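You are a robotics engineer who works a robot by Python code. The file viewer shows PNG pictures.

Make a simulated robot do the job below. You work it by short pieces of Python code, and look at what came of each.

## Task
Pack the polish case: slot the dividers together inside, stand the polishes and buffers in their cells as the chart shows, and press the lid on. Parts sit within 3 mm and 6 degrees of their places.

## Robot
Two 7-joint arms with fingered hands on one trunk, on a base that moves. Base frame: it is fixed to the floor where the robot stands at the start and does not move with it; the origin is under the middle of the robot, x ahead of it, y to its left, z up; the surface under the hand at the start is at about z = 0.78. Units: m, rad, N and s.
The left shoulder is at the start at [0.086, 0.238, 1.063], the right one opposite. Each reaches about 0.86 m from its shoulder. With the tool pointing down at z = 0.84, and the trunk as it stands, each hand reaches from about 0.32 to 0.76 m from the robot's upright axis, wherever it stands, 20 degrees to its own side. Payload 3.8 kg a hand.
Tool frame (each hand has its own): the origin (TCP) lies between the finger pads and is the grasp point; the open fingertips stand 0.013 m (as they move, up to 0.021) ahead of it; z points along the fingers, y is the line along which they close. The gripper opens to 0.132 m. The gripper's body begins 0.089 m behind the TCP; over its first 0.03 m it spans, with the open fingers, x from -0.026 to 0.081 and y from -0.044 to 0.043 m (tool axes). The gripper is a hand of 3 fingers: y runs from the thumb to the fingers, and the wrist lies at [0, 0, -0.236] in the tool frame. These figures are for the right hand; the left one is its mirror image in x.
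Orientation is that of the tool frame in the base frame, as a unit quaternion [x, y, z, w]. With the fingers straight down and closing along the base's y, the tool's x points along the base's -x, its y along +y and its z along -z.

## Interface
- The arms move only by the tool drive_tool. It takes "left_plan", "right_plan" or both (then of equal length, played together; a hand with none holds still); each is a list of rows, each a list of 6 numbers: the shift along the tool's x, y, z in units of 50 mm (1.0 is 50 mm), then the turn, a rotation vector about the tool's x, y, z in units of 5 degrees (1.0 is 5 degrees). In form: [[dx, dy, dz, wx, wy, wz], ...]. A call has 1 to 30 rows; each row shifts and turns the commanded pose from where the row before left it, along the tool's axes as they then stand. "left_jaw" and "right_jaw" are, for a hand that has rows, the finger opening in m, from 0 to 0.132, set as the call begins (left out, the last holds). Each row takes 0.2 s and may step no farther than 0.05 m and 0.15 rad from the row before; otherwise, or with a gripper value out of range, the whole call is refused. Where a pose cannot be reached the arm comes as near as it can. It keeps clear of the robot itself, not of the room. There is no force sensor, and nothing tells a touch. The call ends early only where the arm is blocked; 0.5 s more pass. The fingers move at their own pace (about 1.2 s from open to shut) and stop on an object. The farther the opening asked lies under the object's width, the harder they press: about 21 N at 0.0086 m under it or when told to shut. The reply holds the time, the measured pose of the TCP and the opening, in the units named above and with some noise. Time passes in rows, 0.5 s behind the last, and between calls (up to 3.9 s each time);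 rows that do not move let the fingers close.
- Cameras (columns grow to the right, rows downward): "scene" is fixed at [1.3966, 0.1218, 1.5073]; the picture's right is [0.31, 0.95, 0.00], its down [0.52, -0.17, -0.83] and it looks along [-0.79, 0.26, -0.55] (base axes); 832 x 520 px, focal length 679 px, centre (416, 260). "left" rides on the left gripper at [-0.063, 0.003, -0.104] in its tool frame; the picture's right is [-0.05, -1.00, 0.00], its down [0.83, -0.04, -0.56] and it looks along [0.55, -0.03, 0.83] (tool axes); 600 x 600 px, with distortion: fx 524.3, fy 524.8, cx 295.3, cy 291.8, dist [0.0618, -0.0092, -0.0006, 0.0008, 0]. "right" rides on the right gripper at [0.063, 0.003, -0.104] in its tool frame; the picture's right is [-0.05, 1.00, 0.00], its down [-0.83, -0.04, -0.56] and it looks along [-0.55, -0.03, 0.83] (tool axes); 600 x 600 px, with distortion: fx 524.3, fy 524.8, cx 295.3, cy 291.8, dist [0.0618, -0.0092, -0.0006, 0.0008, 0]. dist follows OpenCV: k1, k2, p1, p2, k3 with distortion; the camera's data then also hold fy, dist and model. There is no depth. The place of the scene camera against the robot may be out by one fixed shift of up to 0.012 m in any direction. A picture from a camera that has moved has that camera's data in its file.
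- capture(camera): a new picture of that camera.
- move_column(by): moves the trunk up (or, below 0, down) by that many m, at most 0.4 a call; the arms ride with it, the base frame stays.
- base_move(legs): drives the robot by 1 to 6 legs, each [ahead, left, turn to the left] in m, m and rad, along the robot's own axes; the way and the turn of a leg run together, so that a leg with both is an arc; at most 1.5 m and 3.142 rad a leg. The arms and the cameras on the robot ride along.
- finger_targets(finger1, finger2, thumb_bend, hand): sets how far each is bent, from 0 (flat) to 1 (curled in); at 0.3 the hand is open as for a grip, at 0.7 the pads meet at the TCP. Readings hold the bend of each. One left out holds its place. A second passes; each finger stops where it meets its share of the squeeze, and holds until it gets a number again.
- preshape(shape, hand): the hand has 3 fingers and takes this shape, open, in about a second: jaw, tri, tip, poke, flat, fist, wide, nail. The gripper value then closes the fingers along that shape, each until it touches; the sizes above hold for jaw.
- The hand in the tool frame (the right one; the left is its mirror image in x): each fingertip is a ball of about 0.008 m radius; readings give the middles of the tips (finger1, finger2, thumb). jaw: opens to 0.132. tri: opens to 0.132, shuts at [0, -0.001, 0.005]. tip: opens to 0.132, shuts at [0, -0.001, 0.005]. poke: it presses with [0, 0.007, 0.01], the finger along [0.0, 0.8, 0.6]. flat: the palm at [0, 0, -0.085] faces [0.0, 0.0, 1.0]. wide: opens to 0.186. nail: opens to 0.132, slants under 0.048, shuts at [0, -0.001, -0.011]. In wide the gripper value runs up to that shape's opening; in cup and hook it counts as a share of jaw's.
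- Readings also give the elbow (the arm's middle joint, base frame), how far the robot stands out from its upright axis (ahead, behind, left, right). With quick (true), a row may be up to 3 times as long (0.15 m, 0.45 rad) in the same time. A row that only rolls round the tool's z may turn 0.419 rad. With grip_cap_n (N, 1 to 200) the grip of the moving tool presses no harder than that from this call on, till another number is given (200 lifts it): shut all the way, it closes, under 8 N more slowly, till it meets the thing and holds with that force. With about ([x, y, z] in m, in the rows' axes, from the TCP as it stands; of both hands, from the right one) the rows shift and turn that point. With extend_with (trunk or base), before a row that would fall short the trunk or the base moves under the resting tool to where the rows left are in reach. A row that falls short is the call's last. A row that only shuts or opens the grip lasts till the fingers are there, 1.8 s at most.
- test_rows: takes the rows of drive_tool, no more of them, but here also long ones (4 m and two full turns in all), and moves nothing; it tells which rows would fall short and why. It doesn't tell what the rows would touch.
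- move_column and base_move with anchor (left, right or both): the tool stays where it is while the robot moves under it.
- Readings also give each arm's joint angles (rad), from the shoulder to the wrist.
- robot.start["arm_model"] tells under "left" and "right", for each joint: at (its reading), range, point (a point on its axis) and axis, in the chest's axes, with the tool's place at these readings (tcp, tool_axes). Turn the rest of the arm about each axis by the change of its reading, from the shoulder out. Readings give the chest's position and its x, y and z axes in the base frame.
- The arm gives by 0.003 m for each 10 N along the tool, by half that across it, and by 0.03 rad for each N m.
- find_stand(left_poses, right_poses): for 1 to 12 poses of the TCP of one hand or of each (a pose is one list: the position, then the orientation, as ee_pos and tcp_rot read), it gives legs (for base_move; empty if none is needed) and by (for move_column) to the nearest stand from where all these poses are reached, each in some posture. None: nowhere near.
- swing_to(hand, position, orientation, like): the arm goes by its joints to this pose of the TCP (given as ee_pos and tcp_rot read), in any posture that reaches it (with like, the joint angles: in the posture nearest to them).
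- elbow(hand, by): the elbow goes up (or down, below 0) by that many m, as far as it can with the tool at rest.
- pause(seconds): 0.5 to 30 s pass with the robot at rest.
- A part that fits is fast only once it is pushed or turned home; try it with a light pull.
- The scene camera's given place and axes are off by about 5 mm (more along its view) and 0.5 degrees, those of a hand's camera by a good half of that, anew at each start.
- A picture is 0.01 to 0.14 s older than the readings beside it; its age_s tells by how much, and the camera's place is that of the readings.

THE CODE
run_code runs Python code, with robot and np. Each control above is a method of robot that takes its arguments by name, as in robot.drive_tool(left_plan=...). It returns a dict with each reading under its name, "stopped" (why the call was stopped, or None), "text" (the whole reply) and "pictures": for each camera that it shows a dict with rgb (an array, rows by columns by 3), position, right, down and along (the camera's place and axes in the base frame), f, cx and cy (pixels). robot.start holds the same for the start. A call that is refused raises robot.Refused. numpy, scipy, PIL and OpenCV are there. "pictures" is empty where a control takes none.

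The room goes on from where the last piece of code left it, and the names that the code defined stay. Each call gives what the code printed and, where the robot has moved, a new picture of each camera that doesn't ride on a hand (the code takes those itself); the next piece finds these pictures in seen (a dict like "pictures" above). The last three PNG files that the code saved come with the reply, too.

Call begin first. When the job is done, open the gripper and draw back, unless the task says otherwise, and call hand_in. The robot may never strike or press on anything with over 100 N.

Request:
begin()

```text
The code runs in /workdir/runs/start0.
t: 0.0
left_ee_pos: [0.249, 0.3632, 1.1174]
left_tcp_rot: [-0.001, 1.0, 0.0, -0.001]
left_finger_gap: 0.1323
left_shape: jaw
left_bend: [0.3, 0.3, 0.3]
left_fingertips: [[-0.0125, 0.0738, 0.0048], [0.0119, 0.0738, 0.005], [0.0004, -0.0743, 0.0042]]
left_joint angles: [1.428, 2.515, -0.361, 2.117, -0.611, 1.81, -1.108]
left_elbow: [-0.014, 0.4757, 1.262]
right_ee_pos: [0.3664, 0.0624, 0.9939]
right_tcp_rot: [0.0, 1.0, 0.0, 0.0]
right_finger_gap: 0.132
right_shape: jaw
right_bend: [0.3, 0.3, 0.3]
right_fingertips: [[0.0113, 0.0739, 0.0051], [-0.0121, 0.074, 0.005], [-0.0005, -0.075, 0.0044]]
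right_joint angles: [2.957, 0.602, -1.96, 1.801, -0.661, 1.124, 2.925]
right_elbow: [0.2873, -0.2081, 1.3395]
trunk travel left (down, up): [-0.368, 0.114]
robot x, y, heading: [0.0011, 0.0014, 0.003]
stands out: [0.41, 0.28, 0.553, 0.295]
chest position: [0.043, -0.0012, 1.0665]
chest axes: [[0.8871, 0.0, -0.4617], [0.0, 1.0, 0.0], [0.4617, 0.0, 0.8871]]
at 0 s; pictures: scene
```

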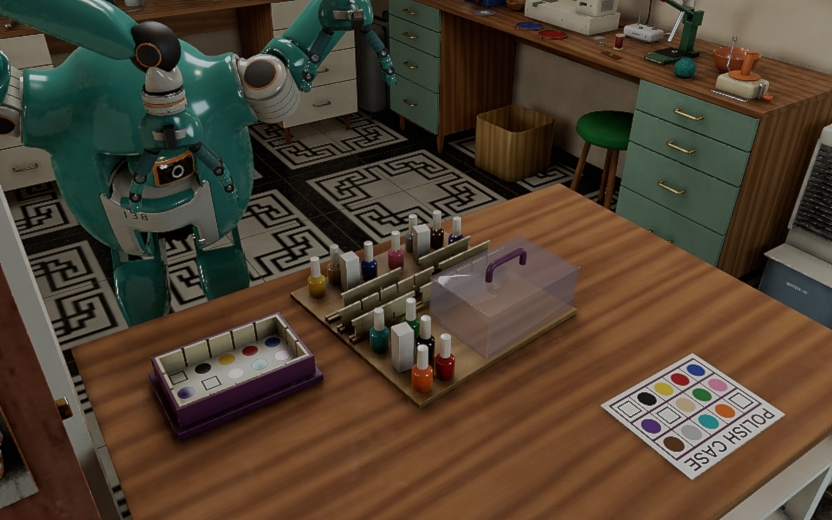

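```python
from PIL import Image
import json
print(robot.start.keys())
print({k:v for k,v in robot.start.items() if k not in('pictures',)})
sc=robot.start['pictures']['scene']
print({k:v for k,v in sc.items() if k!='rgb'})
im=Image.fromarray(sc['rgb'])
im.crop((270,190,600,420)).resize((1320,920),Image.LANCZOS).save('a.png')
r=robot.capture(camera='right')
print(r.keys())
print({k:v for k,v in r['pictures']['right'].items() if k!='rgb'})
Image.fromarray(r['pictures']['right']['rgb']).save('b.png')
r=robot.capture(camera='left')
Image.fromarray(r['pictures']['left']['rgb']).save('c.png')
```

```text
dict_keys(['stopped', 'text', 't', 'left_ee_pos', 'left_tcp_rot', 'left_finger_gap', 'left_shape', 'left_bend', 'left_fingertips', 'left_joint angles', 'left_elbow', 'right_ee_pos', 'right_tcp_rot', 'right_finger_gap', 'right_shape', 'right_bend', 'right_fingertips', 'right_joint angles', 'right_elbow', 'trunk travel left (down, up)', 'robot x, y, heading', 'stands out', 'chest position', 'chest axes', 'pictures', 'arm_model'])
{'stopped': None, 'text': 't: 0.0\nleft_ee_pos: [0.249, 0.3632, 1.1174]\nleft_tcp_rot: [-0.001, 1.0, 0.0, -0.001]\nleft_finger_gap: 0.1323\nleft_shape: jaw\nleft_bend: [0.3, 0.3, 0.3]\nleft_fingertips: [[-0.0125, 0.0738, 0.0048], [0.0119, 0.0738, 0.005], [0.0004, -0.0743, 0.0042]]\nleft_joint angles: [1.428, 2.515, -0.361, 2.117, -0.611, 1.81, -1.108]\nleft_elbow: [-0.014, 0.4757, 1.262]\nright_ee_pos: [0.3664, 0.0624, 0.9939]\nright_tcp_rot: [0.0, 1.0, 0.0, 0.0]\nright_finger_gap: 0.132\nright_shape: jaw\nright_bend: [0.3, 0.3, 0.3]\nright_fingertips: [[0.0113, 0.0739, 0.0051], [-0.0121, 0.074, 0.005], [-0.0005, -0.075, 0.0044]]\nright_joint angles: [2.957, 0.602, -1.96, 1.801, -0.661, 1.124, 2.925]\nright_elbow: [0.2873, -0.2081, 1.3395]\ntrunk travel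 left (down, up): [-0.368, 0.114]\nrobot x, y, heading: [0.0011, 0.0014, 0.003]\nstands out: [0.41, 0.28, 0.553, 0.295]\nchest position: [0.043, -0.0012, 1.0665]\nchest axes: [[0.8871, 0.0, -0.4617], [0.0, 1.0, 0.0], [0.4617, 0.0, 0.8871]]', 't': 0.0, 'left_ee_pos': [0.249, 0.3632, 1.1174], 'left_tcp_rot': [-0.001, 1.0, 0.0, -0.001], 'left_finger_gap': 0.1323, 'left_shape': 'jaw', 'left_bend': [0.3, 0.3, 0.3], 'left_fingertips': [[-0.0125, 0.0738, 0.0048], [0.0119, 0.0738, 0.005], [0.0004, -0.0743, 0.0042]], 'left_joint angles': [1.428, 2.515, -0.361, 2.117, -0.611, 1.81, -1.108], 'left_elbow': [-0.014, 0.4757, 1.262], 'right_ee_pos': [0.3664, 0.0624, 0.9939], 'right_tcp_rot': [0.0, 1.0, 0.0, 0.0], 'right_finger_gap': 0.132, 'right_shape': 'jaw', 'right_bend': [0.3, 0.3, 0.3], 'right_fingertips': [[0.0113, 0.0739, 0.0051], [-0.0121, 0.074, 0.005], [-0.0005, -0.075, 0.0044]], 'right_joint angles': [2.957, 0.602, -1.96, 1.801, -0.661, 1.124, 2.925], 'right_elbow': [0.2873, -0.2081, 1.3395], 'trunk travel left (down, up)': [-0.368, 0.114], 'robot x, y, heading': [0.0011, 0.0014, 0.003], 'stands out': [0.41, 0.28, 0.553, 0.295], 'chest position': [0.043, -0.0012, 1.0665], 'chest axes': [[0.8871, 0.0, -0.4617], [0.0, 1.0, 0.0], [0.4617, 0.0, 0.8871]], 'arm_model': {'left': {'at': [1.4275, 2.51537, -0.36093, 2.11656, -0.61174, 1.81008, -1.10811], 'range': [[-1.15192, 2.96706], [-0.40143, 2.56563], [-2.56563, 2.56563], [0.03491, 2.51327], [-2.86234, 2.86234], [-2.00713, 2.00713], [-3.00197, 3.00197]], 'point': [[0.02, 0.1739, 0.0], [0.0402, 0.2377, 0.0167], [-0.0173, 0.3092, 0.0475], [-0.1393, 0.474, 0.1462], [-0.085, 0.4505, 0.2264], [0.0489, 0.3627, 0.3502], [0.0743, 0.3627, 0.3014]], 'axis': [[0.0, -0.9553, -0.2955], [0.1429, -0.2925, 0.9455], [0.5947, -0.7383, -0.3182], [0.6897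, 0.6719, -0.2699], [-0.6617, 0.4336, -0.6116], [0.3959, 0.8949, 0.2061], [-0.4617, -0.0001, 0.887]], 'slides': [False, False, False, False, False, False, False], 'tcp': [0.158, 0.3628, 0.1406], 'tool_axes': [[-0.887, 0.0, -0.4617], [0.0, 1.0, 0.0001], [0.4617, 0.0001, -0.887]]}, 'right': {'at': [2.95641, 0.60144, -1.95966, 1.80083, -0.66113, 1.12452, 2.92465], 'range': [[-1.15192, 2.96706], [-0.40143, 2.56563], [-2.56563, 2.56563], [0.03491, 2.51327], [-2.86234, 2.86234], [-2.00713, 2.00713], [-3.00197, 3.00197]], 'point': [[0.02, -0.1739, 0.0], [0.0238, -0.231, 0.0386], [0.0408, -0.2316, 0.1338], [0.093, -0.2062, 0.3539], [0.1363, -0.1164, 0.354], [0.2116, 0.0618, 0.2948], [0.237, 0.0619, 0.246]], 'axis': [[0.0, -0.9553, 0.2955], [0.9829, -0.0544, -0.176], [0.1759, -0.0062, 0.9844], [-0.8888, 0.429, 0.1615], [0.372, 0.8809, -0.2925], [-0.8659, 0.2159, -0.4512], [0.4622, 0.0003, -0.8868]], 'slides': [False, False, False, False, False, False, False], 'tcp': [0.3209, 0.0619, 0.0852], 'tool_axes': [[-0.8868, 0.0006, -0.4622], [0.0004, 1.0, 0.0005], [0.4622, 0.0003, -0.8868]]}}}
{'position': array([1.3966, 0.1218, 1.5073]), 'right': array([0.3098, 0.9508, 0.    ]), 'down': array([ 0.5234, -0.1705, -0.8349]), 'along': array([-0.7938,  0.2586, -0.5505]), 'f': 679.0, 'cx': 416.0, 'cy': 260.0, 'age_s': 0.038}
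dict_keys(['stopped', 'text', 'taken', 'pictures'])
{'position': array([0.3027, 0.0647, 1.097 ]), 'right': array([5.180e-02, 9.986e-01, 5.000e-04]), 'down': array([ 0.8304, -0.0433,  0.5555]), 'along': array([ 0.5548, -0.0283, -0.8315]), 'f': 524.3, 'cx': 295.3, 'cy': 291.8, 'fy': 524.8, 'dist': array([ 0.0618, -0.0092, -0.0006,  0.0008,  0.    ]), 'model': 'radial', 'age_s': 0.049}
at 0 s; pictures: a.png, b.png, c.png
```

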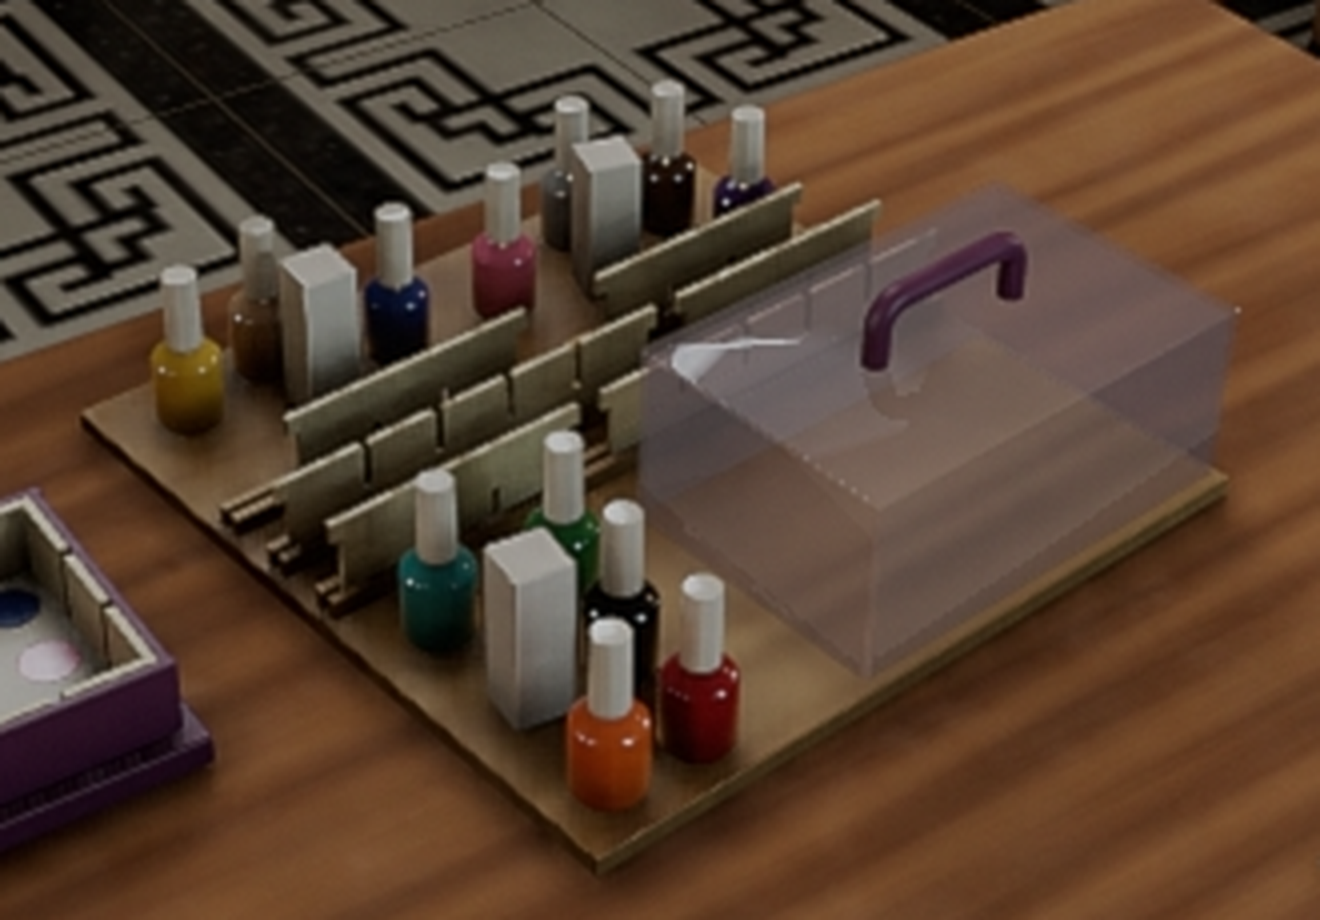

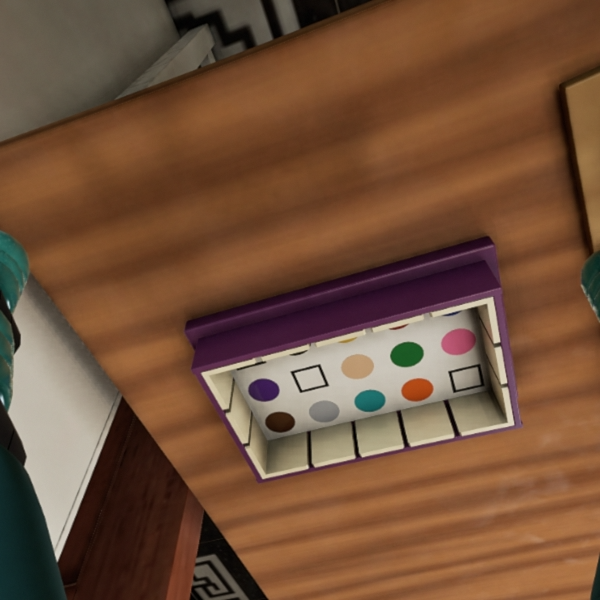

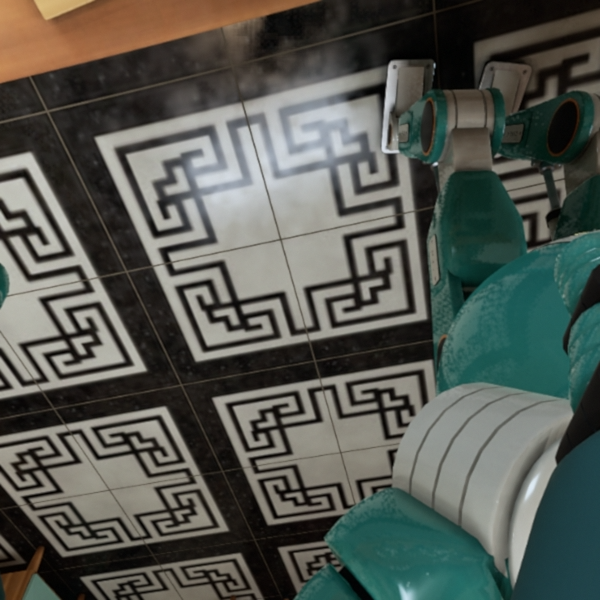

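```python
import cv2
from scipy.spatial.transform import Rotation as Rot
np.set_printoptions(precision=4,suppress=True,linewidth=150)
def Kd(p):
    K=np.array([[p['f'],0,p['cx']],[0,p.get('fy',p['f']),p['cy']],[0,0,1.]])
    d=np.array(p.get('dist',np.zeros(5)),float)
    return K,d
def Rc(p):
    R=np.array([p['right'],p['down'],p['along']]).T
    u,s,vt=np.linalg.svd(R); return u@vt
def ray(p,u,v):
    K,d=Kd(p)
    x=cv2.undistortPoints(np.array([[[u,v]]],float),K,d)[0,0]
    r=Rc(p)@np.array([x[0],x[1],1.]); return r/np.linalg.norm(r)
def bp(p,u,v,z):
    r=ray(p,u,v); o=np.array(p['position']); return o+r*(z-o[2])/r[2]
def proj(p,P):
    P=np.atleast_2d(np.array(P,float)); K,d=Kd(p)
    X=(P-np.array(p['position']))@Rc(p)
    uv,_=cv2.projectPoints(X,np.zeros(3),np.zeros(3),K,d)
    return uv[:,0,:]
def tri(obs):
    A=np.zeros((3,3));b=np.zeros(3)
    for p,u,v in obs:
        r=ray(p,u,v);M=np.eye(3)-np.outer(r,r);A+=M;b+=M@np.array(p['position'])
    X=np.linalg.solve(A,b)
    return X,[np.round(proj(p,X)[0]-[u,v],1) for p,u,v in obs]
for n,(u,v) in dict(tableNL=(73,346),tableNR=(565,184),tableFR=(831,345),tray1=(291,295),tray2=(420,408),tray3=(577,313),case1=(150,378),case2=(180,441),case3=(323,380),chart1=(602,405),chart2=(693,354),chart3=(784,414),chart4=(692,478)).items():
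    print(n,bp(sc,u,v,0.78))
R0=robot.capture(camera='right')['pictures']['right']
print(tri([(sc,180,440),(R0,0,0)][:1]+[(R0,300,300)]) if 0 else '')
print(tri([(sc,152,358),(R0,193,367)]))
print(tri([(sc,278,312),(R0,501,289)]))
print(tri([(sc,314,358),(R0,520,426)]))
print(tri([(sc,179,414),(R0,259,482)]))
im.crop((590,340,800,490)).resize((1260,900),Image.LANCZOS).save('a.png')
im.crop((135,300,345,450)).resize((1260,900),Image.LANCZOS).save('b.png')
```

```text
tableNL [ 0.4169 -0.1478  0.78  ]
tableNR [0.1483 0.8958 0.78  ]
tableFR [0.7982 1.0306 0.78  ]
tray1 [0.387  0.2135 0.78  ]
tray2 [0.7235 0.3473 0.78  ]
tray3 [0.5939 0.6779 0.78  ]
case1 [ 0.5348 -0.0282  0.78  ]
case2 [0.6797 0.0114 0.78  ]
case3 [0.6217 0.2242 0.78  ]
chart1 [0.8006 0.6035 0.78  ]
chart2 [0.7469 0.802  0.78  ]
chart3 [0.898  0.8446 0.78  ]
chart4 [0.9525 0.6464 0.78  ]

(array([ 0.5428, -0.0172,  0.8245]), [array([-0.7, -0. ]), array([ 1.4, -0.2])])
(array([0.4888, 0.181 , 0.8248]), [array([ 0.6, -0.3]), array([-1.9,  0. ])])
(array([0.6151, 0.2158, 0.8221]), [array([ 0.5, -0.3]), array([-1.3, -0.1])])
(array([0.6716, 0.017 , 0.8227]), [array([-0.9,  0.1]), array([ 1.5, -0.2])])
at 0 s; pictures: a.png, b.png
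```

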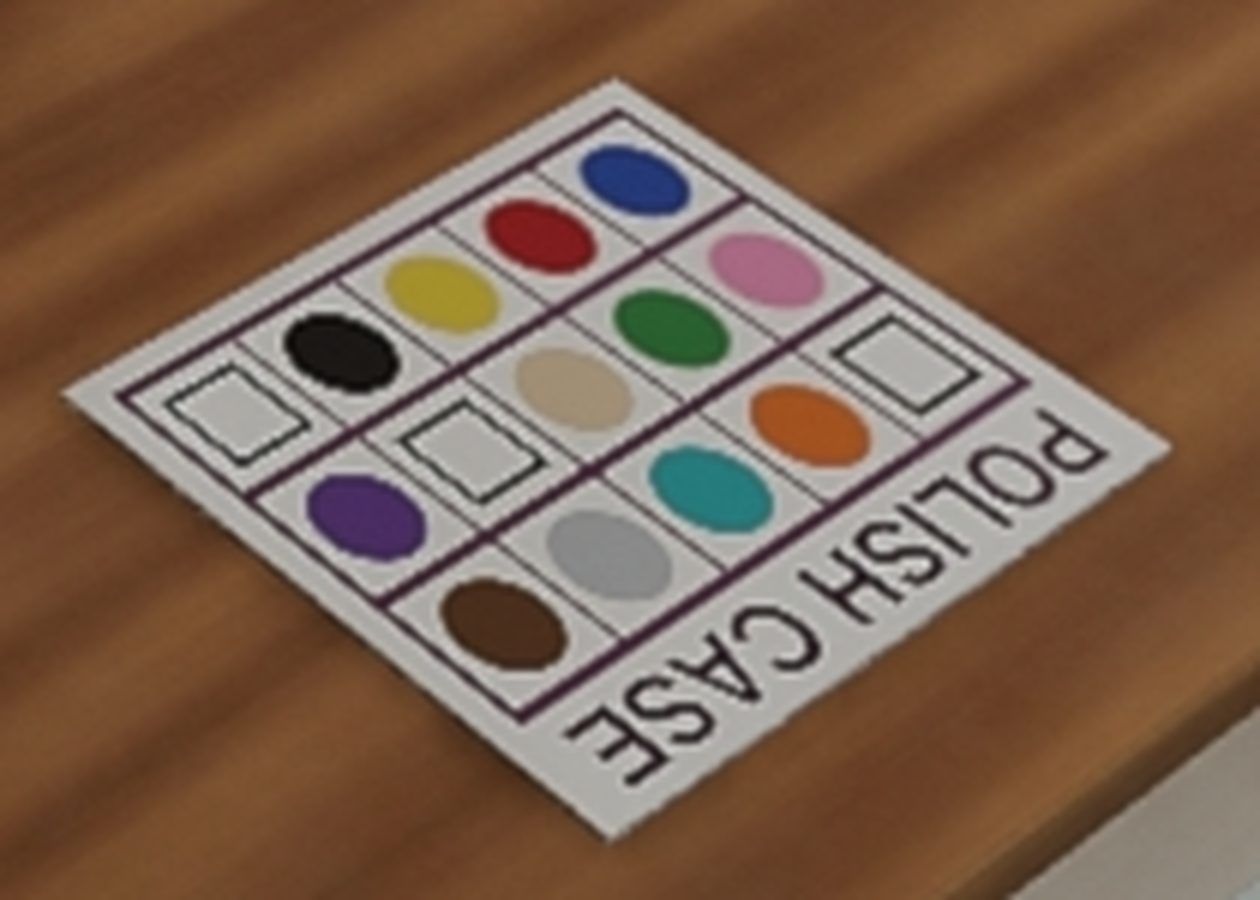

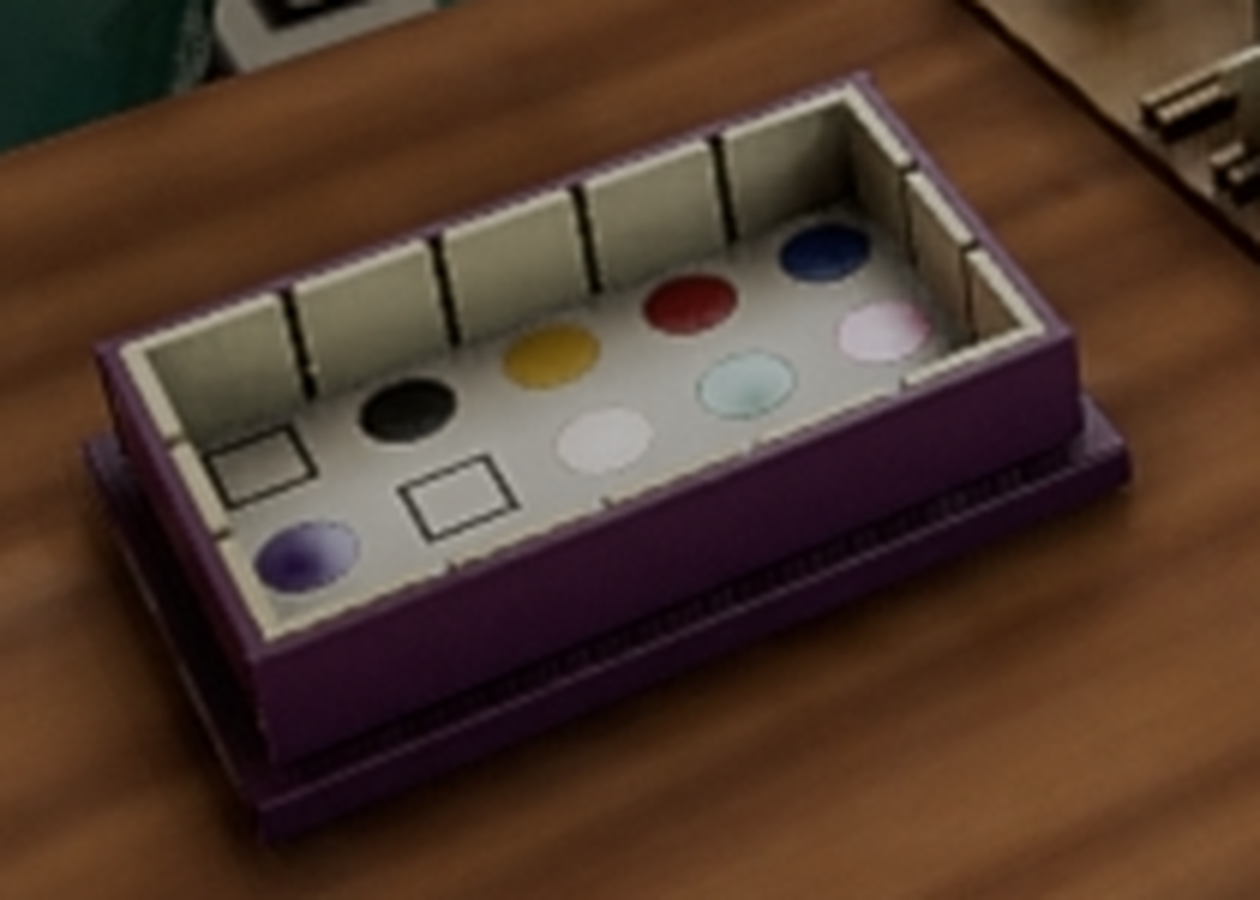

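```python
import time
th=np.radians(14.8)
U=np.array([np.cos(th),np.sin(th),0]);V=np.array([-np.sin(th),np.cos(th),0]);Z=np.array([0,0,1.])
def Rdown(yaw):
    return Rot.from_euler('z',yaw,degrees=True)*Rot.from_quat([0,1,0,0])
def uv(P): return np.array([P@U,P@V,P[2]])
items=dict(yellow=(314,258),beige=(334,246),buf1=(350,255),blue=(368,243),pink=(396,233),grey=(413,216),buf2=(422,227),brown=(437,212),purple=(457,218),teal=(379,310),green=(411,300),buf3=(402,327),black=(426,318),orange=(422,348),red=(446,336),handle=(507,254))
for n,(a,b) in items.items():
    P=bp(sc,a,b,0.865 if n!='handle' else 0.91); print(n,P,uv(P))
for n,(a,b) in dict(s1a=(342,294),s1b=(401,267),s2a=(419,258),s2b=(470,236),l1a=(338,310),l1b=(434,266),s3a=(438,264),s3b=(490,240),s4a=(351,321),s4b=(414,291),l2a=(420,287),l2b=(504,247)).items():
    P=bp(sc,a,b,0.825); print(n,P,uv(P))
t0=time.time()
rs=[robot.pause(seconds=0.5) for i in range(6)]
print(time.time()-t0)
for r in rs: print(r['t'],r['right_ee_pos'],r['right_tcp_rot'],r['robot x, y, heading'])
```

```text
yellow [0.4099 0.2581 0.865 ] [0.4622 0.1448 0.865 ]
beige [0.3824 0.2992 0.865 ] [0.4462 0.1916 0.865 ]
buf1 [0.4199 0.3194 0.865 ] [0.4875 0.2016 0.865 ]
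blue [0.3914 0.3591 0.865 ] [0.4701 0.2472 0.865 ]
pink [0.3738 0.4166 0.865 ] [0.4678 0.3073 0.865 ]
grey [0.3238 0.4653 0.865 ] [0.4319 0.3672 0.865 ]
buf2 [0.3681 0.4686 0.865 ] [0.4756 0.359  0.865 ]
brown [0.3233 0.514  0.865 ] [0.4439 0.4143 0.865 ]
purple [0.3569 0.5423 0.865 ] [0.4836 0.4331 0.865 ]
teal [0.5862 0.3257 0.865 ] [0.6499 0.1651 0.865 ]
green [0.5769 0.3806 0.865 ] [0.655  0.2206 0.865 ]
buf3 [0.6369 0.3473 0.865 ] [0.7045 0.1731 0.865 ]
black [0.6275 0.3884 0.865 ] [0.7059 0.2152 0.865 ]
orange [0.6914 0.3606 0.865 ] [0.7605 0.1721 0.865 ]
red [0.6769 0.4026 0.865 ] [0.7573 0.2164 0.865 ]
handle [0.5642 0.548  0.91  ] [0.6854 0.3857 0.91  ]
s1a [0.4735 0.2905 0.825 ] [0.532  0.1599 0.825 ]
s1b [0.4261 0.4096 0.825 ] [0.5166 0.2872 0.825 ]
s2a [0.4081 0.4496 0.825 ] [0.5094 0.3305 0.825 ]
s2b [0.365  0.5674 0.825 ] [0.4979 0.4554 0.825 ]
l1a [0.5148 0.2744 0.825 ] [0.5679 0.1338 0.825 ]
l1b [0.4414 0.4671 0.825 ] [0.5461 0.3388 0.825 ]
s3a [0.4375 0.4761 0.825 ] [0.5446 0.3486 0.825 ]
s3b [0.3905 0.5983 0.825 ] [0.5304 0.4787 0.825 ]
s4a [0.5496 0.2879 0.825 ] [0.6049 0.138  0.825 ]
s4b [0.5031 0.4093 0.825 ] [0.5909 0.2672 0.825 ]
l2a [0.4951 0.4227 0.825 ] [0.5867 0.2822 0.825 ]
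l2b [0.4217 0.6134 0.825 ] [0.5644 0.4853 0.825 ]
3.0696518421173096
0.5 [0.3664, 0.0625, 0.994] [0.0, 1.0, 0.0, 0.001] [0.0011, 0.0014, 0.003]
1.0 [0.3664, 0.0624, 0.994] [0.0, 1.0, 0.0, 0.0] [0.0011, 0.0014, 0.003]
1.5 [0.3664, 0.0624, 0.9939] [0.0, 1.0, 0.0, 0.0] [0.0011, 0.0014, 0.003]
2.0 [0.3664, 0.0624, 0.9939] [0.0, 1.0, 0.0, 0.0] [0.0011, 0.0014, 0.003]
2.5 [0.3664, 0.0624, 0.9939] [0.0, 1.0, 0.0, 0.0] [0.0011, 0.0014, 0.003]
3.1 [0.3664, 0.0624, 0.9939] [0.0, 1.0, 0.0, 0.0] [0.0011, 0.0014, 0.003]
at 3 s; pictures: scene
```

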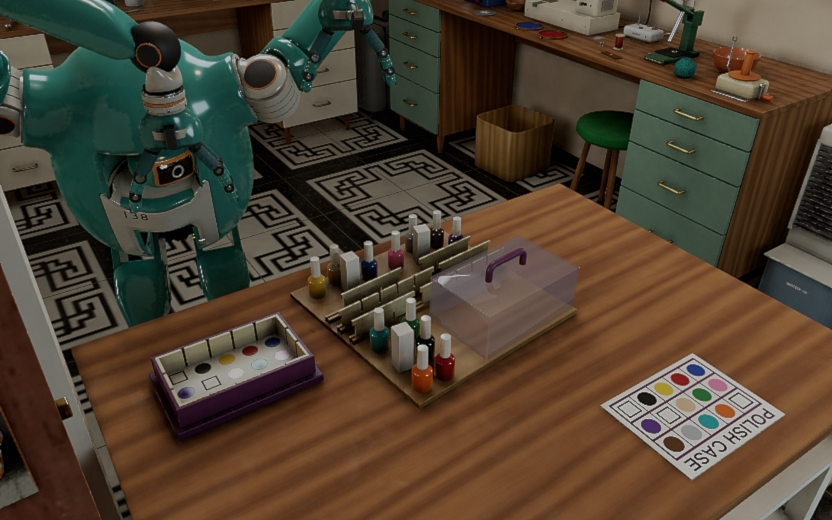

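```python
def W(u,v,z): return U*u+V*v+Z*z
def pose(u,v,z,yaw): return list(W(u,v,z))+list(Rdown(yaw).as_quat())
for y in (15,105,-75):
    ps=[pose(0.586,-0.13,0.83,y),pose(0.586,0.04,0.83,y),pose(0.46,0.145,0.86,y),pose(0.48,0.43,0.86,y),pose(0.76,0.17,0.86,y),pose(0.685,0.386,0.90,y),pose(0.685,0.386,1.0,y),pose(0.57,0.4,0.82,y)]
    print(y,'R',robot.find_stand(right_poses=ps)['text'])
    print(y,'L',robot.find_stand(left_poses=ps)['text'])
```

```text
15 R legs: [[0.0, 0.45, 0.0], [0.0, 0.0, 0.524]]
by: -0.1
15 L legs: [[0.075, 0.075, 0.0]]
by: 0.0
105 R legs: [[0.0, 0.45, 0.0], [0.0, 0.0, 0.524]]
by: -0.1
105 L legs: [[0.075, 0.075, 0.0]]
by: 0.0
-75 R legs: [[0.0, 0.45, 0.0], [0.0, 0.0, 0.524]]
by: -0.1
-75 L legs: [[0.075, 0.075, 0.0]]
by: 0.0
at 3 s; pictures: scene
```

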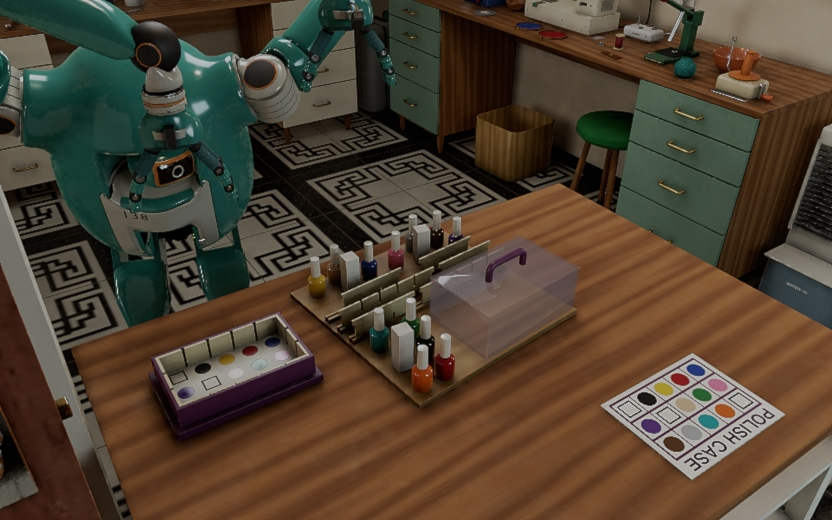

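```python
from scipy.optimize import least_squares
AM=robot.start['arm_model']
def fk(hand,q,full=False):
    m=AM[hand];R=np.eye(3);t=np.zeros(3);pts=[]
    for i in range(7):
        a=np.array(m['axis'][i]);a/=np.linalg.norm(a);p=np.array(m['point'][i])
        pts.append(R@p+t)
        Ri=Rot.from_rotvec(a*(q[i]-m['at'][i])).as_matrix()
        t=R@(p-Ri@p)+t;R=R@Ri
    T=np.array(m['tool_axes']).T
    if full: return R@np.array(m['tcp'])+t,R@T,pts
    return R@np.array(m['tcp'])+t,R@T
s=robot.start
C0=np.array(s['chest axes']).T;c0=np.array(s['chest position'])
p,R=fk('left',s['left_joint angles']);print(C0@p+c0,C0@R)
def ik(hand,P,R,q0,C,c):
    rg=np.array(AM[hand]['range']);mid=rg.mean(1);hw=(rg[:,1]-rg[:,0])/2
    Pl=C.T@(P-c);Rl=C.T@R
    def f(q):
        p,r=fk(hand,q)
        return np.r_[(p-Pl)*100,Rot.from_matrix(r@Rl.T).as_rotvec()*20,0.1*((q-mid)/hw)**3]
    o=least_squares(f,np.clip(q0,rg[:,0]+.01,rg[:,1]-.01),bounds=(rg[:,0],rg[:,1]))
    return o.x,np.linalg.norm(o.fun[:6]),np.min(hw-abs(o.x-mid))
pts=dict(caseR=(0.626,-0.125,0.86),caseL=(0.546,0.03,0.86),caseC=(0.586,-0.05,0.82),beige=(0.446,0.19,0.86),grey=(0.432,0.367,0.86),purple=(0.484,0.433,0.86),orange=(0.76,0.172,0.86),orangeUp=(0.76,0.172,0.97),greyUp=(0.432,0.367,0.97),handle=(0.685,0.386,0.9),lidup=(0.586,-0.05,1.02))
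for sh in ([0.05,0.05,0],[0.07,0.03,0]):
  print(sh)
  for yaw in (15,-75,105,195):
    print(' yaw',yaw)
    for n,x in pts.items():
        q0=np.array(s['left_joint angles']); q0[6]+= np.radians(yaw)
        q,e,mg=ik('left',W(*x),Rdown(yaw).as_matrix(),q0,C0,c0+np.array(sh))
        print('  ',n,np.round(q,2),round(e,2),round(mg,2))
```

```text
[0.248  0.3614 1.1182] [[-1.      0.0007 -0.0002]
 [ 0.0007  1.     -0.0007]
 [ 0.0002 -0.0007 -1.    ]]
[0.05, 0.05, 0]
 yaw 15
   caseR [-1.04  2.57  1.57  1.84 -1.46  0.87 -0.18] 14.93 0.0
   caseL [-1.    2.57  1.57  1.92 -1.38  1.26 -0.13] 3.21 0.0
   caseC [-1.11  2.57  1.57  1.89 -1.5   0.99 -0.15] 9.62 0.0
   beige [-0.36  2.2   0.87  2.4  -1.3   1.17 -0.13] 0.0 0.11
   grey [ 1.54  2.38 -1.31  2.47 -1.32  1.14 -0.83] 0.0 0.04
   purple [ 1.47  2.33 -1.33  2.18 -1.24  1.14 -1.11] 0.0 0.23
   orange [ 2.03  1.12 -1.57  1.12 -1.33  1.46 -0.88] 0.0 0.55
   orangeUp [ 2.26  1.11 -1.64  1.01 -1.24  1.64 -0.94] 0.0 0.37
   greyUp [ 1.8   2.41 -1.1   2.36 -1.05  1.56 -0.88] 0.0 0.15
   handle [ 1.86  1.7  -1.39  1.45 -1.34  1.53 -1.13] 0.0 0.47
   lidup [-0.68  2.57  1.57  1.73 -1.13  1.29 -0.24] 8.56 0.0
 yaw -75
   caseR [-1.04  2.57  1.57  1.84 -1.45  0.87 -1.76] 14.92 0.0
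   caseL [-1.    2.57  1.57  1.92 -1.38  1.26 -1.7 ] 3.2 0.0
   caseC [ 2.09  0.81 -1.56  1.6  -1.43  1.36 -1.66] 0.0 0.65
   beige [-0.37  2.2   0.88  2.4  -1.3   1.17 -1.7 ] 0.0 0.11
   grey [ 1.61  2.37 -1.37  2.47 -1.34  1.18 -2.4 ] 0.0 0.04
   purple [ 1.62  2.32 -1.44  2.18 -1.29  1.2  -2.66] 0.0 0.24
   orange [ 2.01  1.12 -1.51  1.12 -1.36  1.48 -2.45] 0.0 0.52
   orangeUp [ 2.23  1.11 -1.58  1.01 -1.27  1.66 -2.51] 0.0 0.35
   greyUp [ 1.88  2.4  -1.16  2.36 -1.07  1.6  -2.43] 0.0 0.15
   handle [ 1.81  1.69 -1.32  1.45 -1.35  1.55 -2.69] 0.0 0.31
   lidup [-0.68  2.57  1.57  1.73 -1.13  1.29 -1.81] 8.56 0.0
 yaw 105
   caseR [-1.04  2.57  1.57  1.84 -1.46  0.87  1.39] 14.92 0.0
   caseL [-1.    2.57  1.57  1.92 -1.38  1.26  1.44] 3.21 0.0
   caseC [-1.11  2.57  1.57  1.89 -1.5   0.99  1.42] 9.61 0.0
   beige [-0.36  2.2   0.87  2.4  -1.3   1.17  1.44] 0.0 0.11
   grey [ 1.54  2.38 -1.31  2.47 -1.32  1.14  0.74] 0.0 0.04
   purple [ 1.46  2.33 -1.33  2.18 -1.24  1.14  0.46] 0.0 0.23
   orange [ 2.03  1.12 -1.57  1.12 -1.33  1.46  0.69] 0.0 0.55
   orangeUp [ 2.26  1.11 -1.64  1.01 -1.24  1.64  0.63] 0.0 0.37
   greyUp [ 1.8   2.42 -1.1   2.36 -1.05  1.56  0.69] 0.0 0.15
   handle [ 1.86  1.7  -1.39  1.45 -1.34  1.53  0.44] 0.0 0.47
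   lidup [-0.68  2.57  1.57  1.73 -1.13  1.29  1.33] 8.56 0.0
 yaw 195
   caseR [-1.04  2.57  1.57  1.84 -1.46  0.87  2.96] 14.92 0.0
   caseL [-1.    2.57  1.57  1.91 -1.38  1.26  3.  ] 3.2 0.0
   caseC [ 1.63  0.63 -0.84  1.58 -1.89  1.87  3.  ] 0.0 0.0
   beige [-0.24  2.24  0.73  2.41 -1.27  1.12  2.99] 0.0 0.01
   grey [ 1.46  2.39 -1.26  2.47 -1.3   1.11  2.3 ] 0.0 0.04
   purple [ 1.41  2.34 -1.3   2.18 -1.23  1.11  2.02] 0.0 0.23
   orange [ 2.05  1.12 -1.61  1.12 -1.3   1.45  2.25] 0.0 0.56
   orangeUp [ 2.27  1.11 -1.67  1.01 -1.22  1.63  2.19] 0.0 0.38
   greyUp [ 1.74  2.43 -1.06  2.36 -1.04  1.53  2.25] 0.0 0.14
   handle [ 1.88  1.7  -1.41  1.45 -1.34  1.53  2.01] 0.0 0.48
   lidup [-0.68  2.57  1.57  1.73 -1.13  1.29  2.9 ] 8.55 0.0
[0.07, 0.03, 0]
 yaw 15
   caseR [-1.03  2.57  1.57  1.85 -1.44  0.93 -0.18] 12.94 0.0
   caseL [-1.    2.57  1.57  1.94 -1.38  1.32 -0.11] 1.46 0.0
   caseC [-1.1   2.57  1.57  1.91 -1.49  1.05 -0.14] 7.75 0.0
   beige [-0.29  2.08  0.81  2.47 -1.33  1.23 -0.15] 0.0 0.04
   grey [ 1.59  2.47 -1.41  2.47 -1.32  1.14 -0.95] 0.0 0.04
   purple [ 1.48  2.4  -1.4   2.17 -1.23  1.12 -1.21] 0.0 0.17
   orange [ 2.01  1.21 -1.55  1.23 -1.34  1.45 -0.87] 0.0 0.55
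   orangeUp [ 2.25  1.21 -1.62  1.13 -1.25  1.64 -0.92] 0.0 0.37
   greyUp [ 1.88  2.5  -1.19  2.36 -1.07  1.6  -0.97] 0.0 0.07
   handle [ 1.78  1.76 -1.32  1.48 -1.33  1.53 -1.17] 0.0 0.48
   lidup [-0.66  2.57  1.57  1.74 -1.11  1.37 -0.24] 6.76 0.0
 yaw -75
   caseR [-1.03  2.57  1.57  1.86 -1.44  0.93 -1.75] 12.94 0.0
   caseL [-1.    2.57  1.57  1.94 -1.38  1.32 -1.68] 1.45 0.0
   caseC [-1.1   2.57  1.57  1.91 -1.49  1.05 -1.71] 7.74 0.0
   beige [-0.3   2.08  0.82  2.47 -1.33  1.24 -1.72] 0.0 0.04
   grey [ 1.67  2.46 -1.46  2.47 -1.34  1.18 -2.51] 0.0 0.04
   purple [ 1.65  2.39 -1.51  2.17 -1.29  1.19 -2.75] 0.0 0.18
   orange [ 1.99  1.21 -1.5   1.23 -1.37  1.47 -2.43] 0.0 0.53
   orangeUp [ 2.22  1.21 -1.57  1.13 -1.28  1.66 -2.48] 0.0 0.35
   greyUp [ 1.96  2.48 -1.24  2.36 -1.09  1.64 -2.51] 0.0 0.08
   handle [ 1.71  1.76 -1.24  1.48 -1.34  1.54 -2.74] 0.0 0.27
   lidup [-0.66  2.57  1.57  1.74 -1.11  1.37 -1.81] 6.75 0.0
 yaw 105
   caseR [-1.03  2.57  1.57  1.85 -1.44  0.93  1.39] 12.94 0.0
   caseL [-1.    2.57  1.57  1.94 -1.38  1.32  1.46] 1.45 0.0
   caseC [-1.1   2.57  1.57  1.91 -1.49  1.05  1.43] 7.74 0.0
   beige [-0.29  2.08  0.81  2.47 -1.33  1.23  1.42] 0.0 0.04
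   grey [ 1.59  2.47 -1.41  2.47 -1.32  1.14  0.62] 0.0 0.04
   purple [ 1.48  2.4  -1.4   2.17 -1.23  1.12  0.36] 0.0 0.17
   orange [ 2.01  1.21 -1.55  1.23 -1.34  1.45  0.7 ] 0.0 0.55
   orangeUp [ 2.25  1.21 -1.62  1.13 -1.25  1.64  0.65] 0.0 0.37
   greyUp [ 1.88  2.5  -1.19  2.36 -1.07  1.6   0.6 ] 0.0 0.07
   handle [ 1.78  1.76 -1.32  1.48 -1.33  1.53  0.4 ] 0.0 0.48
   lidup [-0.66  2.57  1.57  1.74 -1.11  1.37  1.34] 6.75 0.0
 yaw 195
   caseR [-1.03  2.57  1.57  1.85 -1.44  0.93  2.96] 12.93 0.0
   caseL [-0.97  2.57  1.54  1.93 -1.35  1.3   3.  ] 1.49 0.0
   caseC [-1.1   2.57  1.57  1.91 -1.49  1.05  3.  ] 7.74 0.0
   beige [-0.19  2.1   0.7   2.48 -1.32  1.21  2.98] 0.0 0.02
   grey [ 1.54  2.47 -1.38  2.47 -1.3   1.11  2.19] 0.0 0.04
   purple [ 1.44  2.4  -1.37  2.17 -1.21  1.1   1.92] 0.0 0.16
   orange [ 2.04  1.21 -1.59  1.23 -1.32  1.44  2.27] 0.0 0.57
   orangeUp [ 2.27  1.21 -1.65  1.13 -1.23  1.63  2.22] 0.0 0.38
   greyUp [ 1.84  2.51 -1.17  2.35 -1.06  1.58  2.16] 0.0 0.06
   handle [ 1.79  1.76 -1.34  1.48 -1.33  1.53  1.97] 0.0 0.48
   lidup [-0.66  2.57  1.57  1.74 -1.11  1.37  2.91] 6.75 0.0
at 3 s; pictures: none, as the robot has not moved
```

```python
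import pickle,os
ST={'r':rs[-1]}
def upd(r):
    if 'left_ee_pos' in r: ST['r']=r
    if r.get('stopped'): print('STOPPED:',r['stopped'])
    return r
def cur(hand='left'):
    r=ST['r']; return np.array(r[hand+'_ee_pos']),Rot.from_quat(r[hand+'_tcp_rot'])
def mkrows(P0,R0,way,step=0.03,astep=0.12):
    rows=[]
    for (P1,R1) in way:
        P1=np.array(P1,float)
        rv=(R0.inv()*R1).as_rotvec()
        n=int(max(1,np.ceil(np.linalg.norm(P1-P0)/step-1e-6),np.ceil(np.linalg.norm(rv)/astep-1e-6)))
        d=(P1-P0)/n;Rk=R0
        for k in range(n):
            rows.append(list(Rk.inv().apply(d)/0.05)+list(np.degrees(rv/n)/5))
            Rk=Rk*Rot.from_rotvec(rv/n)
        P0,R0=P1,R1
    return [[float(x) for x in r] for r in rows]
def drive(hand,rows,jaw=None,**kw):
    r=None
    for i in range(0,len(rows),30):
        a={hand+'_plan':rows[i:i+30]}
        if jaw is not None and i==0: a[hand+'_jaw']=float(jaw)
        r=upd(robot.drive_tool(**a,**kw))
        if r.get('stopped'): break
    return r
def move(P=None,R=None,hand='left',step=0.03,astep=0.12,jaw=None,fix=0,**kw):
    P0,R0=cur(hand)
    P=P0 if P is None else np.array(P,float); R=R0 if R is None else R
    r=drive(hand,mkrows(P0,R0,[(P,R)],step,astep),jaw,**kw)
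    for i in range(fix):
        if r.get('stopped'): break
        P0,R0=cur(hand)
        if np.linalg.norm(P0-P)<0.00025 and (R0.inv()*R).magnitude()<0.003: break
        r=drive(hand,mkrows(P0,R0,[(P,R)],step,astep))
    return r
def rel(d,hand='left',step=0.03,jaw=None,rot=None,**kw):
    P0,R0=cur(hand)
    R1=R0 if rot is None else Rot.from_rotvec(np.radians(rot))*R0
    return drive(hand,mkrows(P0,R0,[(P0+np.array(d,float),R1)],step),jaw,**kw)
def grip(g,hand='left',n=1,**kw):
    return drive(hand,[[0.]*6]*n,g,**kw)
def show(hand='left'):
    r=ST['r'];P,R=cur(hand)
    zt=R.apply([0,0,1]);xt=R.apply([-1,0,0])
    print(hand,'P',P,'uv',uv(P),'yaw %.2f'%np.degrees(np.arctan2(xt[1],xt[0])),'z',zt,'gap',r[hand+'_finger_gap'],'q',r[hand+'_joint angles'],'t',r['t'])
SH={}
def cap(name,cam='left',save=None):
    p=robot.capture(camera=cam)['pictures'][cam]
    p=dict(p)
    if cam!='scene':
        p['tcp'],R=cur(cam);p['R']=R.as_matrix();p['tips']=np.array(ST['r'][cam+'_fingertips']);p['q']=ST['r'][cam+'_joint angles']
    p['cam']=cam
    SH[name]=p
    if save: Image.fromarray(p['rgb']).save(save)
    return p
r=move([0.36,-0.17,1.02],Rdown(0),hand='right')
show('right');print(r['text'])
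r=upd(robot.base_move(legs=[[0.05,0.03,0]]));print(r['text'])
```

```text
STOPPED: stopped in row 8 (right hand): the arm was blocked; the commanded pose is now the measured one
right P [ 0.3596 -0.1128  1.0189] uv [ 0.3189 -0.2009  1.0189] yaw 0.78 z [ 0.0157  0.0481 -0.9987] gap 0.1281 q [2.733, 1.288, -1.684, 2.203, -0.934, 1.407, 2.936] t 6.2
t: 6.2
left_ee_pos: [0.248, 0.3676, 1.1177]
left_tcp_rot: [-0.001, 1.0, -0.002, 0.0]
left_finger_gap: 0.1323
left_shape: jaw
left_bend: [0.3, 0.3, 0.3]
left_fingertips: [[-0.0125, 0.0738, 0.0048], [0.0119, 0.0738, 0.005], [0.0004, -0.0743, 0.0042]]
left_joint angles: [1.428, 2.515, -0.36, 2.115, -0.611, 1.812, -1.108]
left_elbow: [-0.016, 0.4745, 1.2591]
right_ee_pos: [0.3596, -0.1128, 1.0189]
right_tcp_rot: [-0.007, 1.0, 0.024, 0.008]
right_finger_gap: 0.1281
right_shape: jaw
right_bend: [0.3, 0.3, 0.32]
right_fingertips: [[0.0113, 0.0739, 0.0051], [-0.0121, 0.074, 0.005], [-0.0004, -0.0629, 0.0066]]
right_joint angles: [2.733, 1.288, -1.684, 2.203, -0.934, 1.407, 2.936]
right_elbow: [0.2745, -0.4199, 1.2706]
right joints allow a turn about the tool's z of: [0.175, -6.283]
trunk travel left (down, up): [-0.368, 0.114]
robot x, y, heading: [0.0011, 0.0033, 0.007]
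stands out: [0.4, 0.28, 0.557, 0.484]
chest position: [0.0424, 0.0047, 1.0675]
chest axes: [[0.8868, 0.0, -0.4622], [-0.002, 1.0, -0.0037], [0.4622, 0.0042, 0.8868]]
stopped in row 8 (right hand): the arm was blocked; the commanded pose is now the measured one
t: 7.7
left_ee_pos: [0.2965, 0.3965, 1.1179]
left_tcp_rot: [-0.001, 1.0, -0.001, 0.0]
left_finger_gap: 0.1323
left_shape: jaw
left_bend: [0.3, 0.3, 0.3]
left_fingertips: [[-0.0125, 0.0738, 0.0048], [0.0119, 0.0738, 0.005], [0.0004, -0.0743, 0.0042]]
left_joint angles: [1.428, 2.515, -0.361, 2.115, -0.611, 1.81, -1.108]
left_elbow: [0.0367, 0.5037, 1.2619]
right_ee_pos: [0.4091, -0.089, 1.0229]
right_tcp_rot: [-0.003, 1.0, 0.015, 0.008]
right_finger_gap: 0.1315
right_shape: jaw
right_bend: [0.3, 0.3, 0.3]
right_fingertips: [[0.0113, 0.0739, 0.0051], [-0.0121, 0.074, 0.005], [0.0011, -0.0749, 0.004]]
right_joint angles: [2.74, 1.286, -1.684, 2.196, -0.93, 1.431, 2.943]
right_elbow: [0.3241, -0.387, 1.2721]
trunk travel left (down, up): [-0.368, 0.114]
robot x, y, heading: [0.0488, 0.0316, -0.0]
stands out: [0.399, 0.28, 0.555, 0.485]
chest position: [0.0922, 0.0344, 1.0662]
chest axes: [[0.8871, 0.0, -0.4616], [-0.001, 1.0, -0.0018], [0.4616, 0.0021, 0.8871]]
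at 8 s; pictures: scene
```

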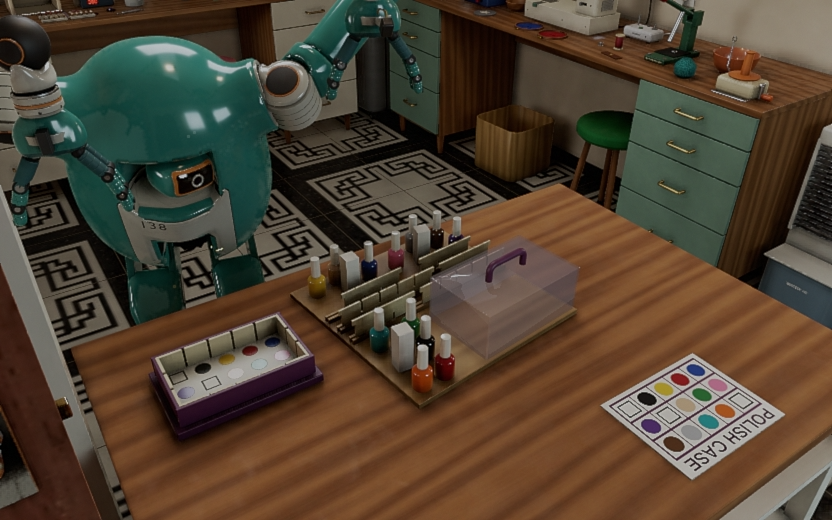

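```python
cap('r_obs0','right','a.png')
r=rel([-0.015,0.06,0],hand='right',step=0.02)
show('right');print(r['right_bend'],r['right_elbow'])
cap('r_obs1','right','b.png')
```

```text
right P [ 0.3954 -0.0308  1.0211] uv [ 0.3744 -0.1308  1.0211] yaw 0.22 z [ 0.0159  0.028  -0.9995] gap 0.1322 q [2.873, 1.082, -1.785, 2.149, -0.85, 1.297, 3.012] t 9.0
[0.3, 0.3, 0.3] [0.3326, -0.3252, 1.3121]
at 9 s; pictures: scene, a.png, b.png
```

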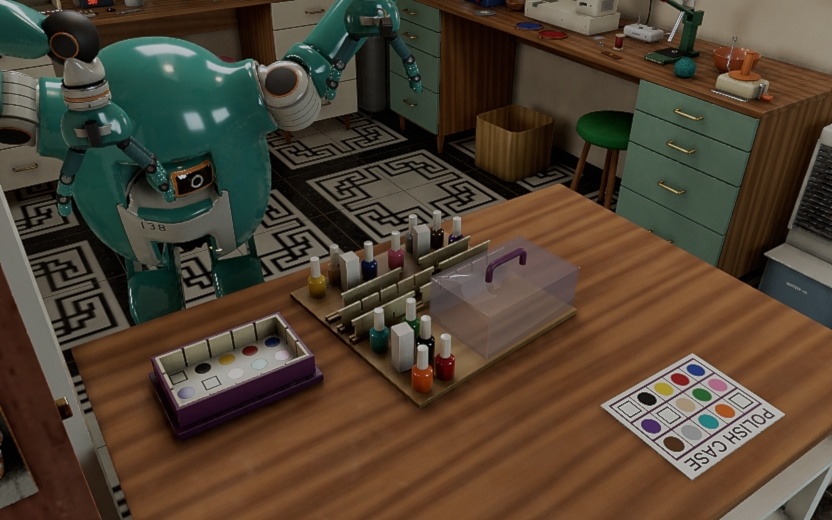

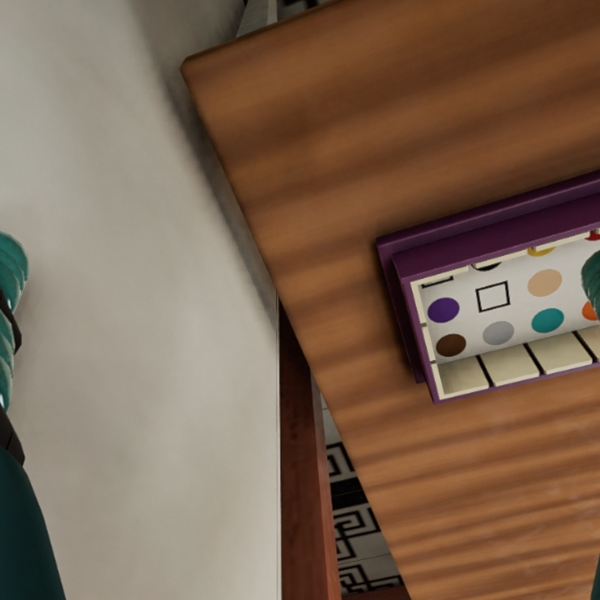

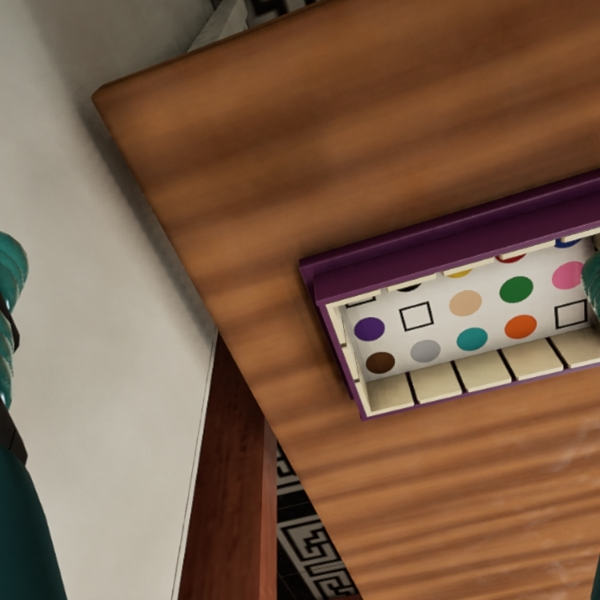

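```python
r=move([0.37,-0.03,1.03],Rdown(0),hand='right',jaw=0.02,step=0.02)
show('right');print(r['right_bend'],r['right_elbow'])
if not r['stopped']:
    Rt=Rot.from_euler('x',-40,degrees=True)*Rdown(75)
    P0,R0=cur()
    rows=mkrows(P0,R0,[([0.50,0.36,1.15],Rt)])
    print(robot.test_rows(left_plan=rows)['text'])
    r=drive('left',rows);show()
    cap('look_r','left','a.png')
```

```text
right P [ 0.3699 -0.0288  1.0321] uv [ 0.3503 -0.1223  1.0321] yaw 0.11 z [-0.004  0.002 -1.   ] gap 0.0921 q [2.96, 1.059, -1.822, 2.171, -0.766, 1.293, 3.019] t 9.9
[0.45, 0.45, 0.39] [0.3158, -0.318, 1.326]
every row is in reach
left fingertips at the last pose, as now bent (base frame): [[0.432, 0.38, 1.127], [0.425, 0.362, 1.142], [0.572, 0.342, 1.16]]
left P [0.4999 0.3588 1.1503] uv [0.575  0.2192 1.1503] yaw 70.73 z [-0.0002 -0.6445 -0.7646] gap 0.1323 q [0.309, 2.368, 0.169, 1.312, -0.12, 1.651, -0.171] t 13.2
at 13 s; pictures: scene, a.png
```

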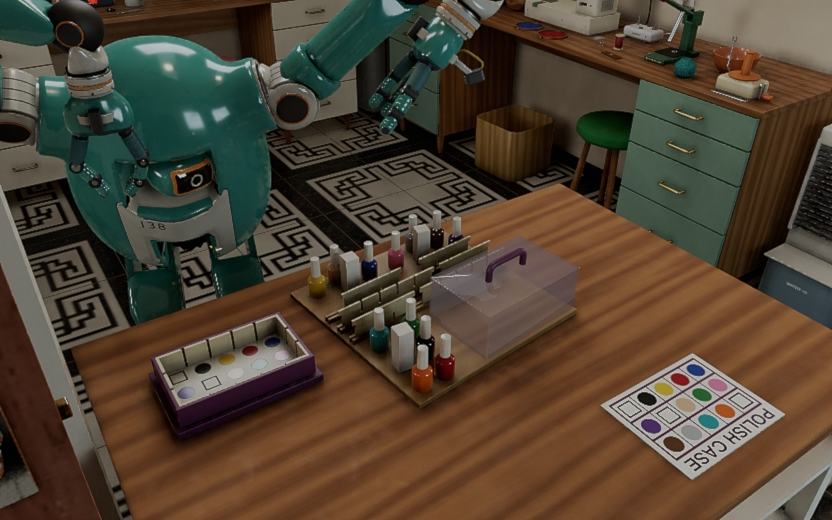

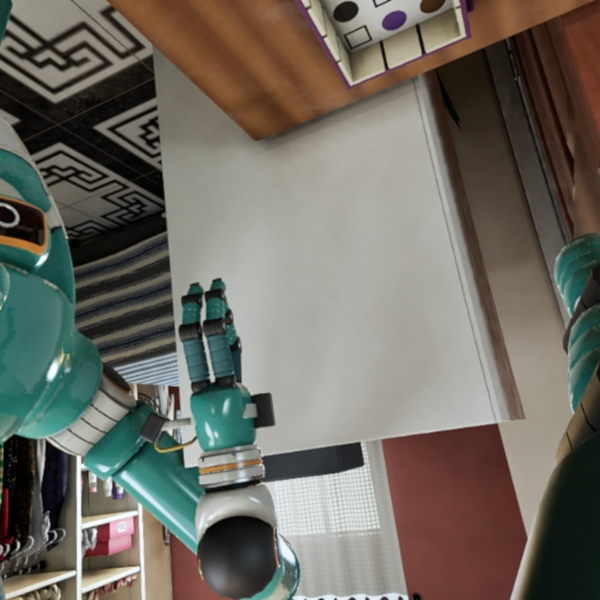

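```python
p=SH['look_r']
def bpy(p,u,v,y):
    r=ray(p,u,v);o=np.array(p['position']);return o+r*(y-o[1])/r[1]
for q in [(185,467),(524,419),(362,468),(270,480),(153,50)]: print(q,bpy(p,*q,-0.185))
print(bp(p,256,140,0.78))
CC=np.array([0.5796,0.0989,0.80])
r=move(CC+[0,0,0.17]+0.06*V,Rdown(105));show()
cap('c0','left','a.png')
```

```text
(185, 467) [ 0.2652 -0.185   1.19  ]
(524, 419) [ 0.6721 -0.185   1.1887]
(362, 468) [ 0.4811 -0.185   1.2191]
(270, 480) [ 0.3698 -0.185   1.2186]
(153, 50) [ 0.2624 -0.185   0.5619]
[ 0.4119 -0.1483  0.78  ]
left P [0.5519 0.1956 1.004 ] uv [0.5836 0.0481 1.004 ] yaw 99.72 z [ 0.031  -0.1305 -0.991 ] gap 0.1323 q [-0.731, 2.559, 1.58, 1.587, -1.093, 1.532, 1.08] t 15.8
at 16 s; pictures: scene, a.png
```

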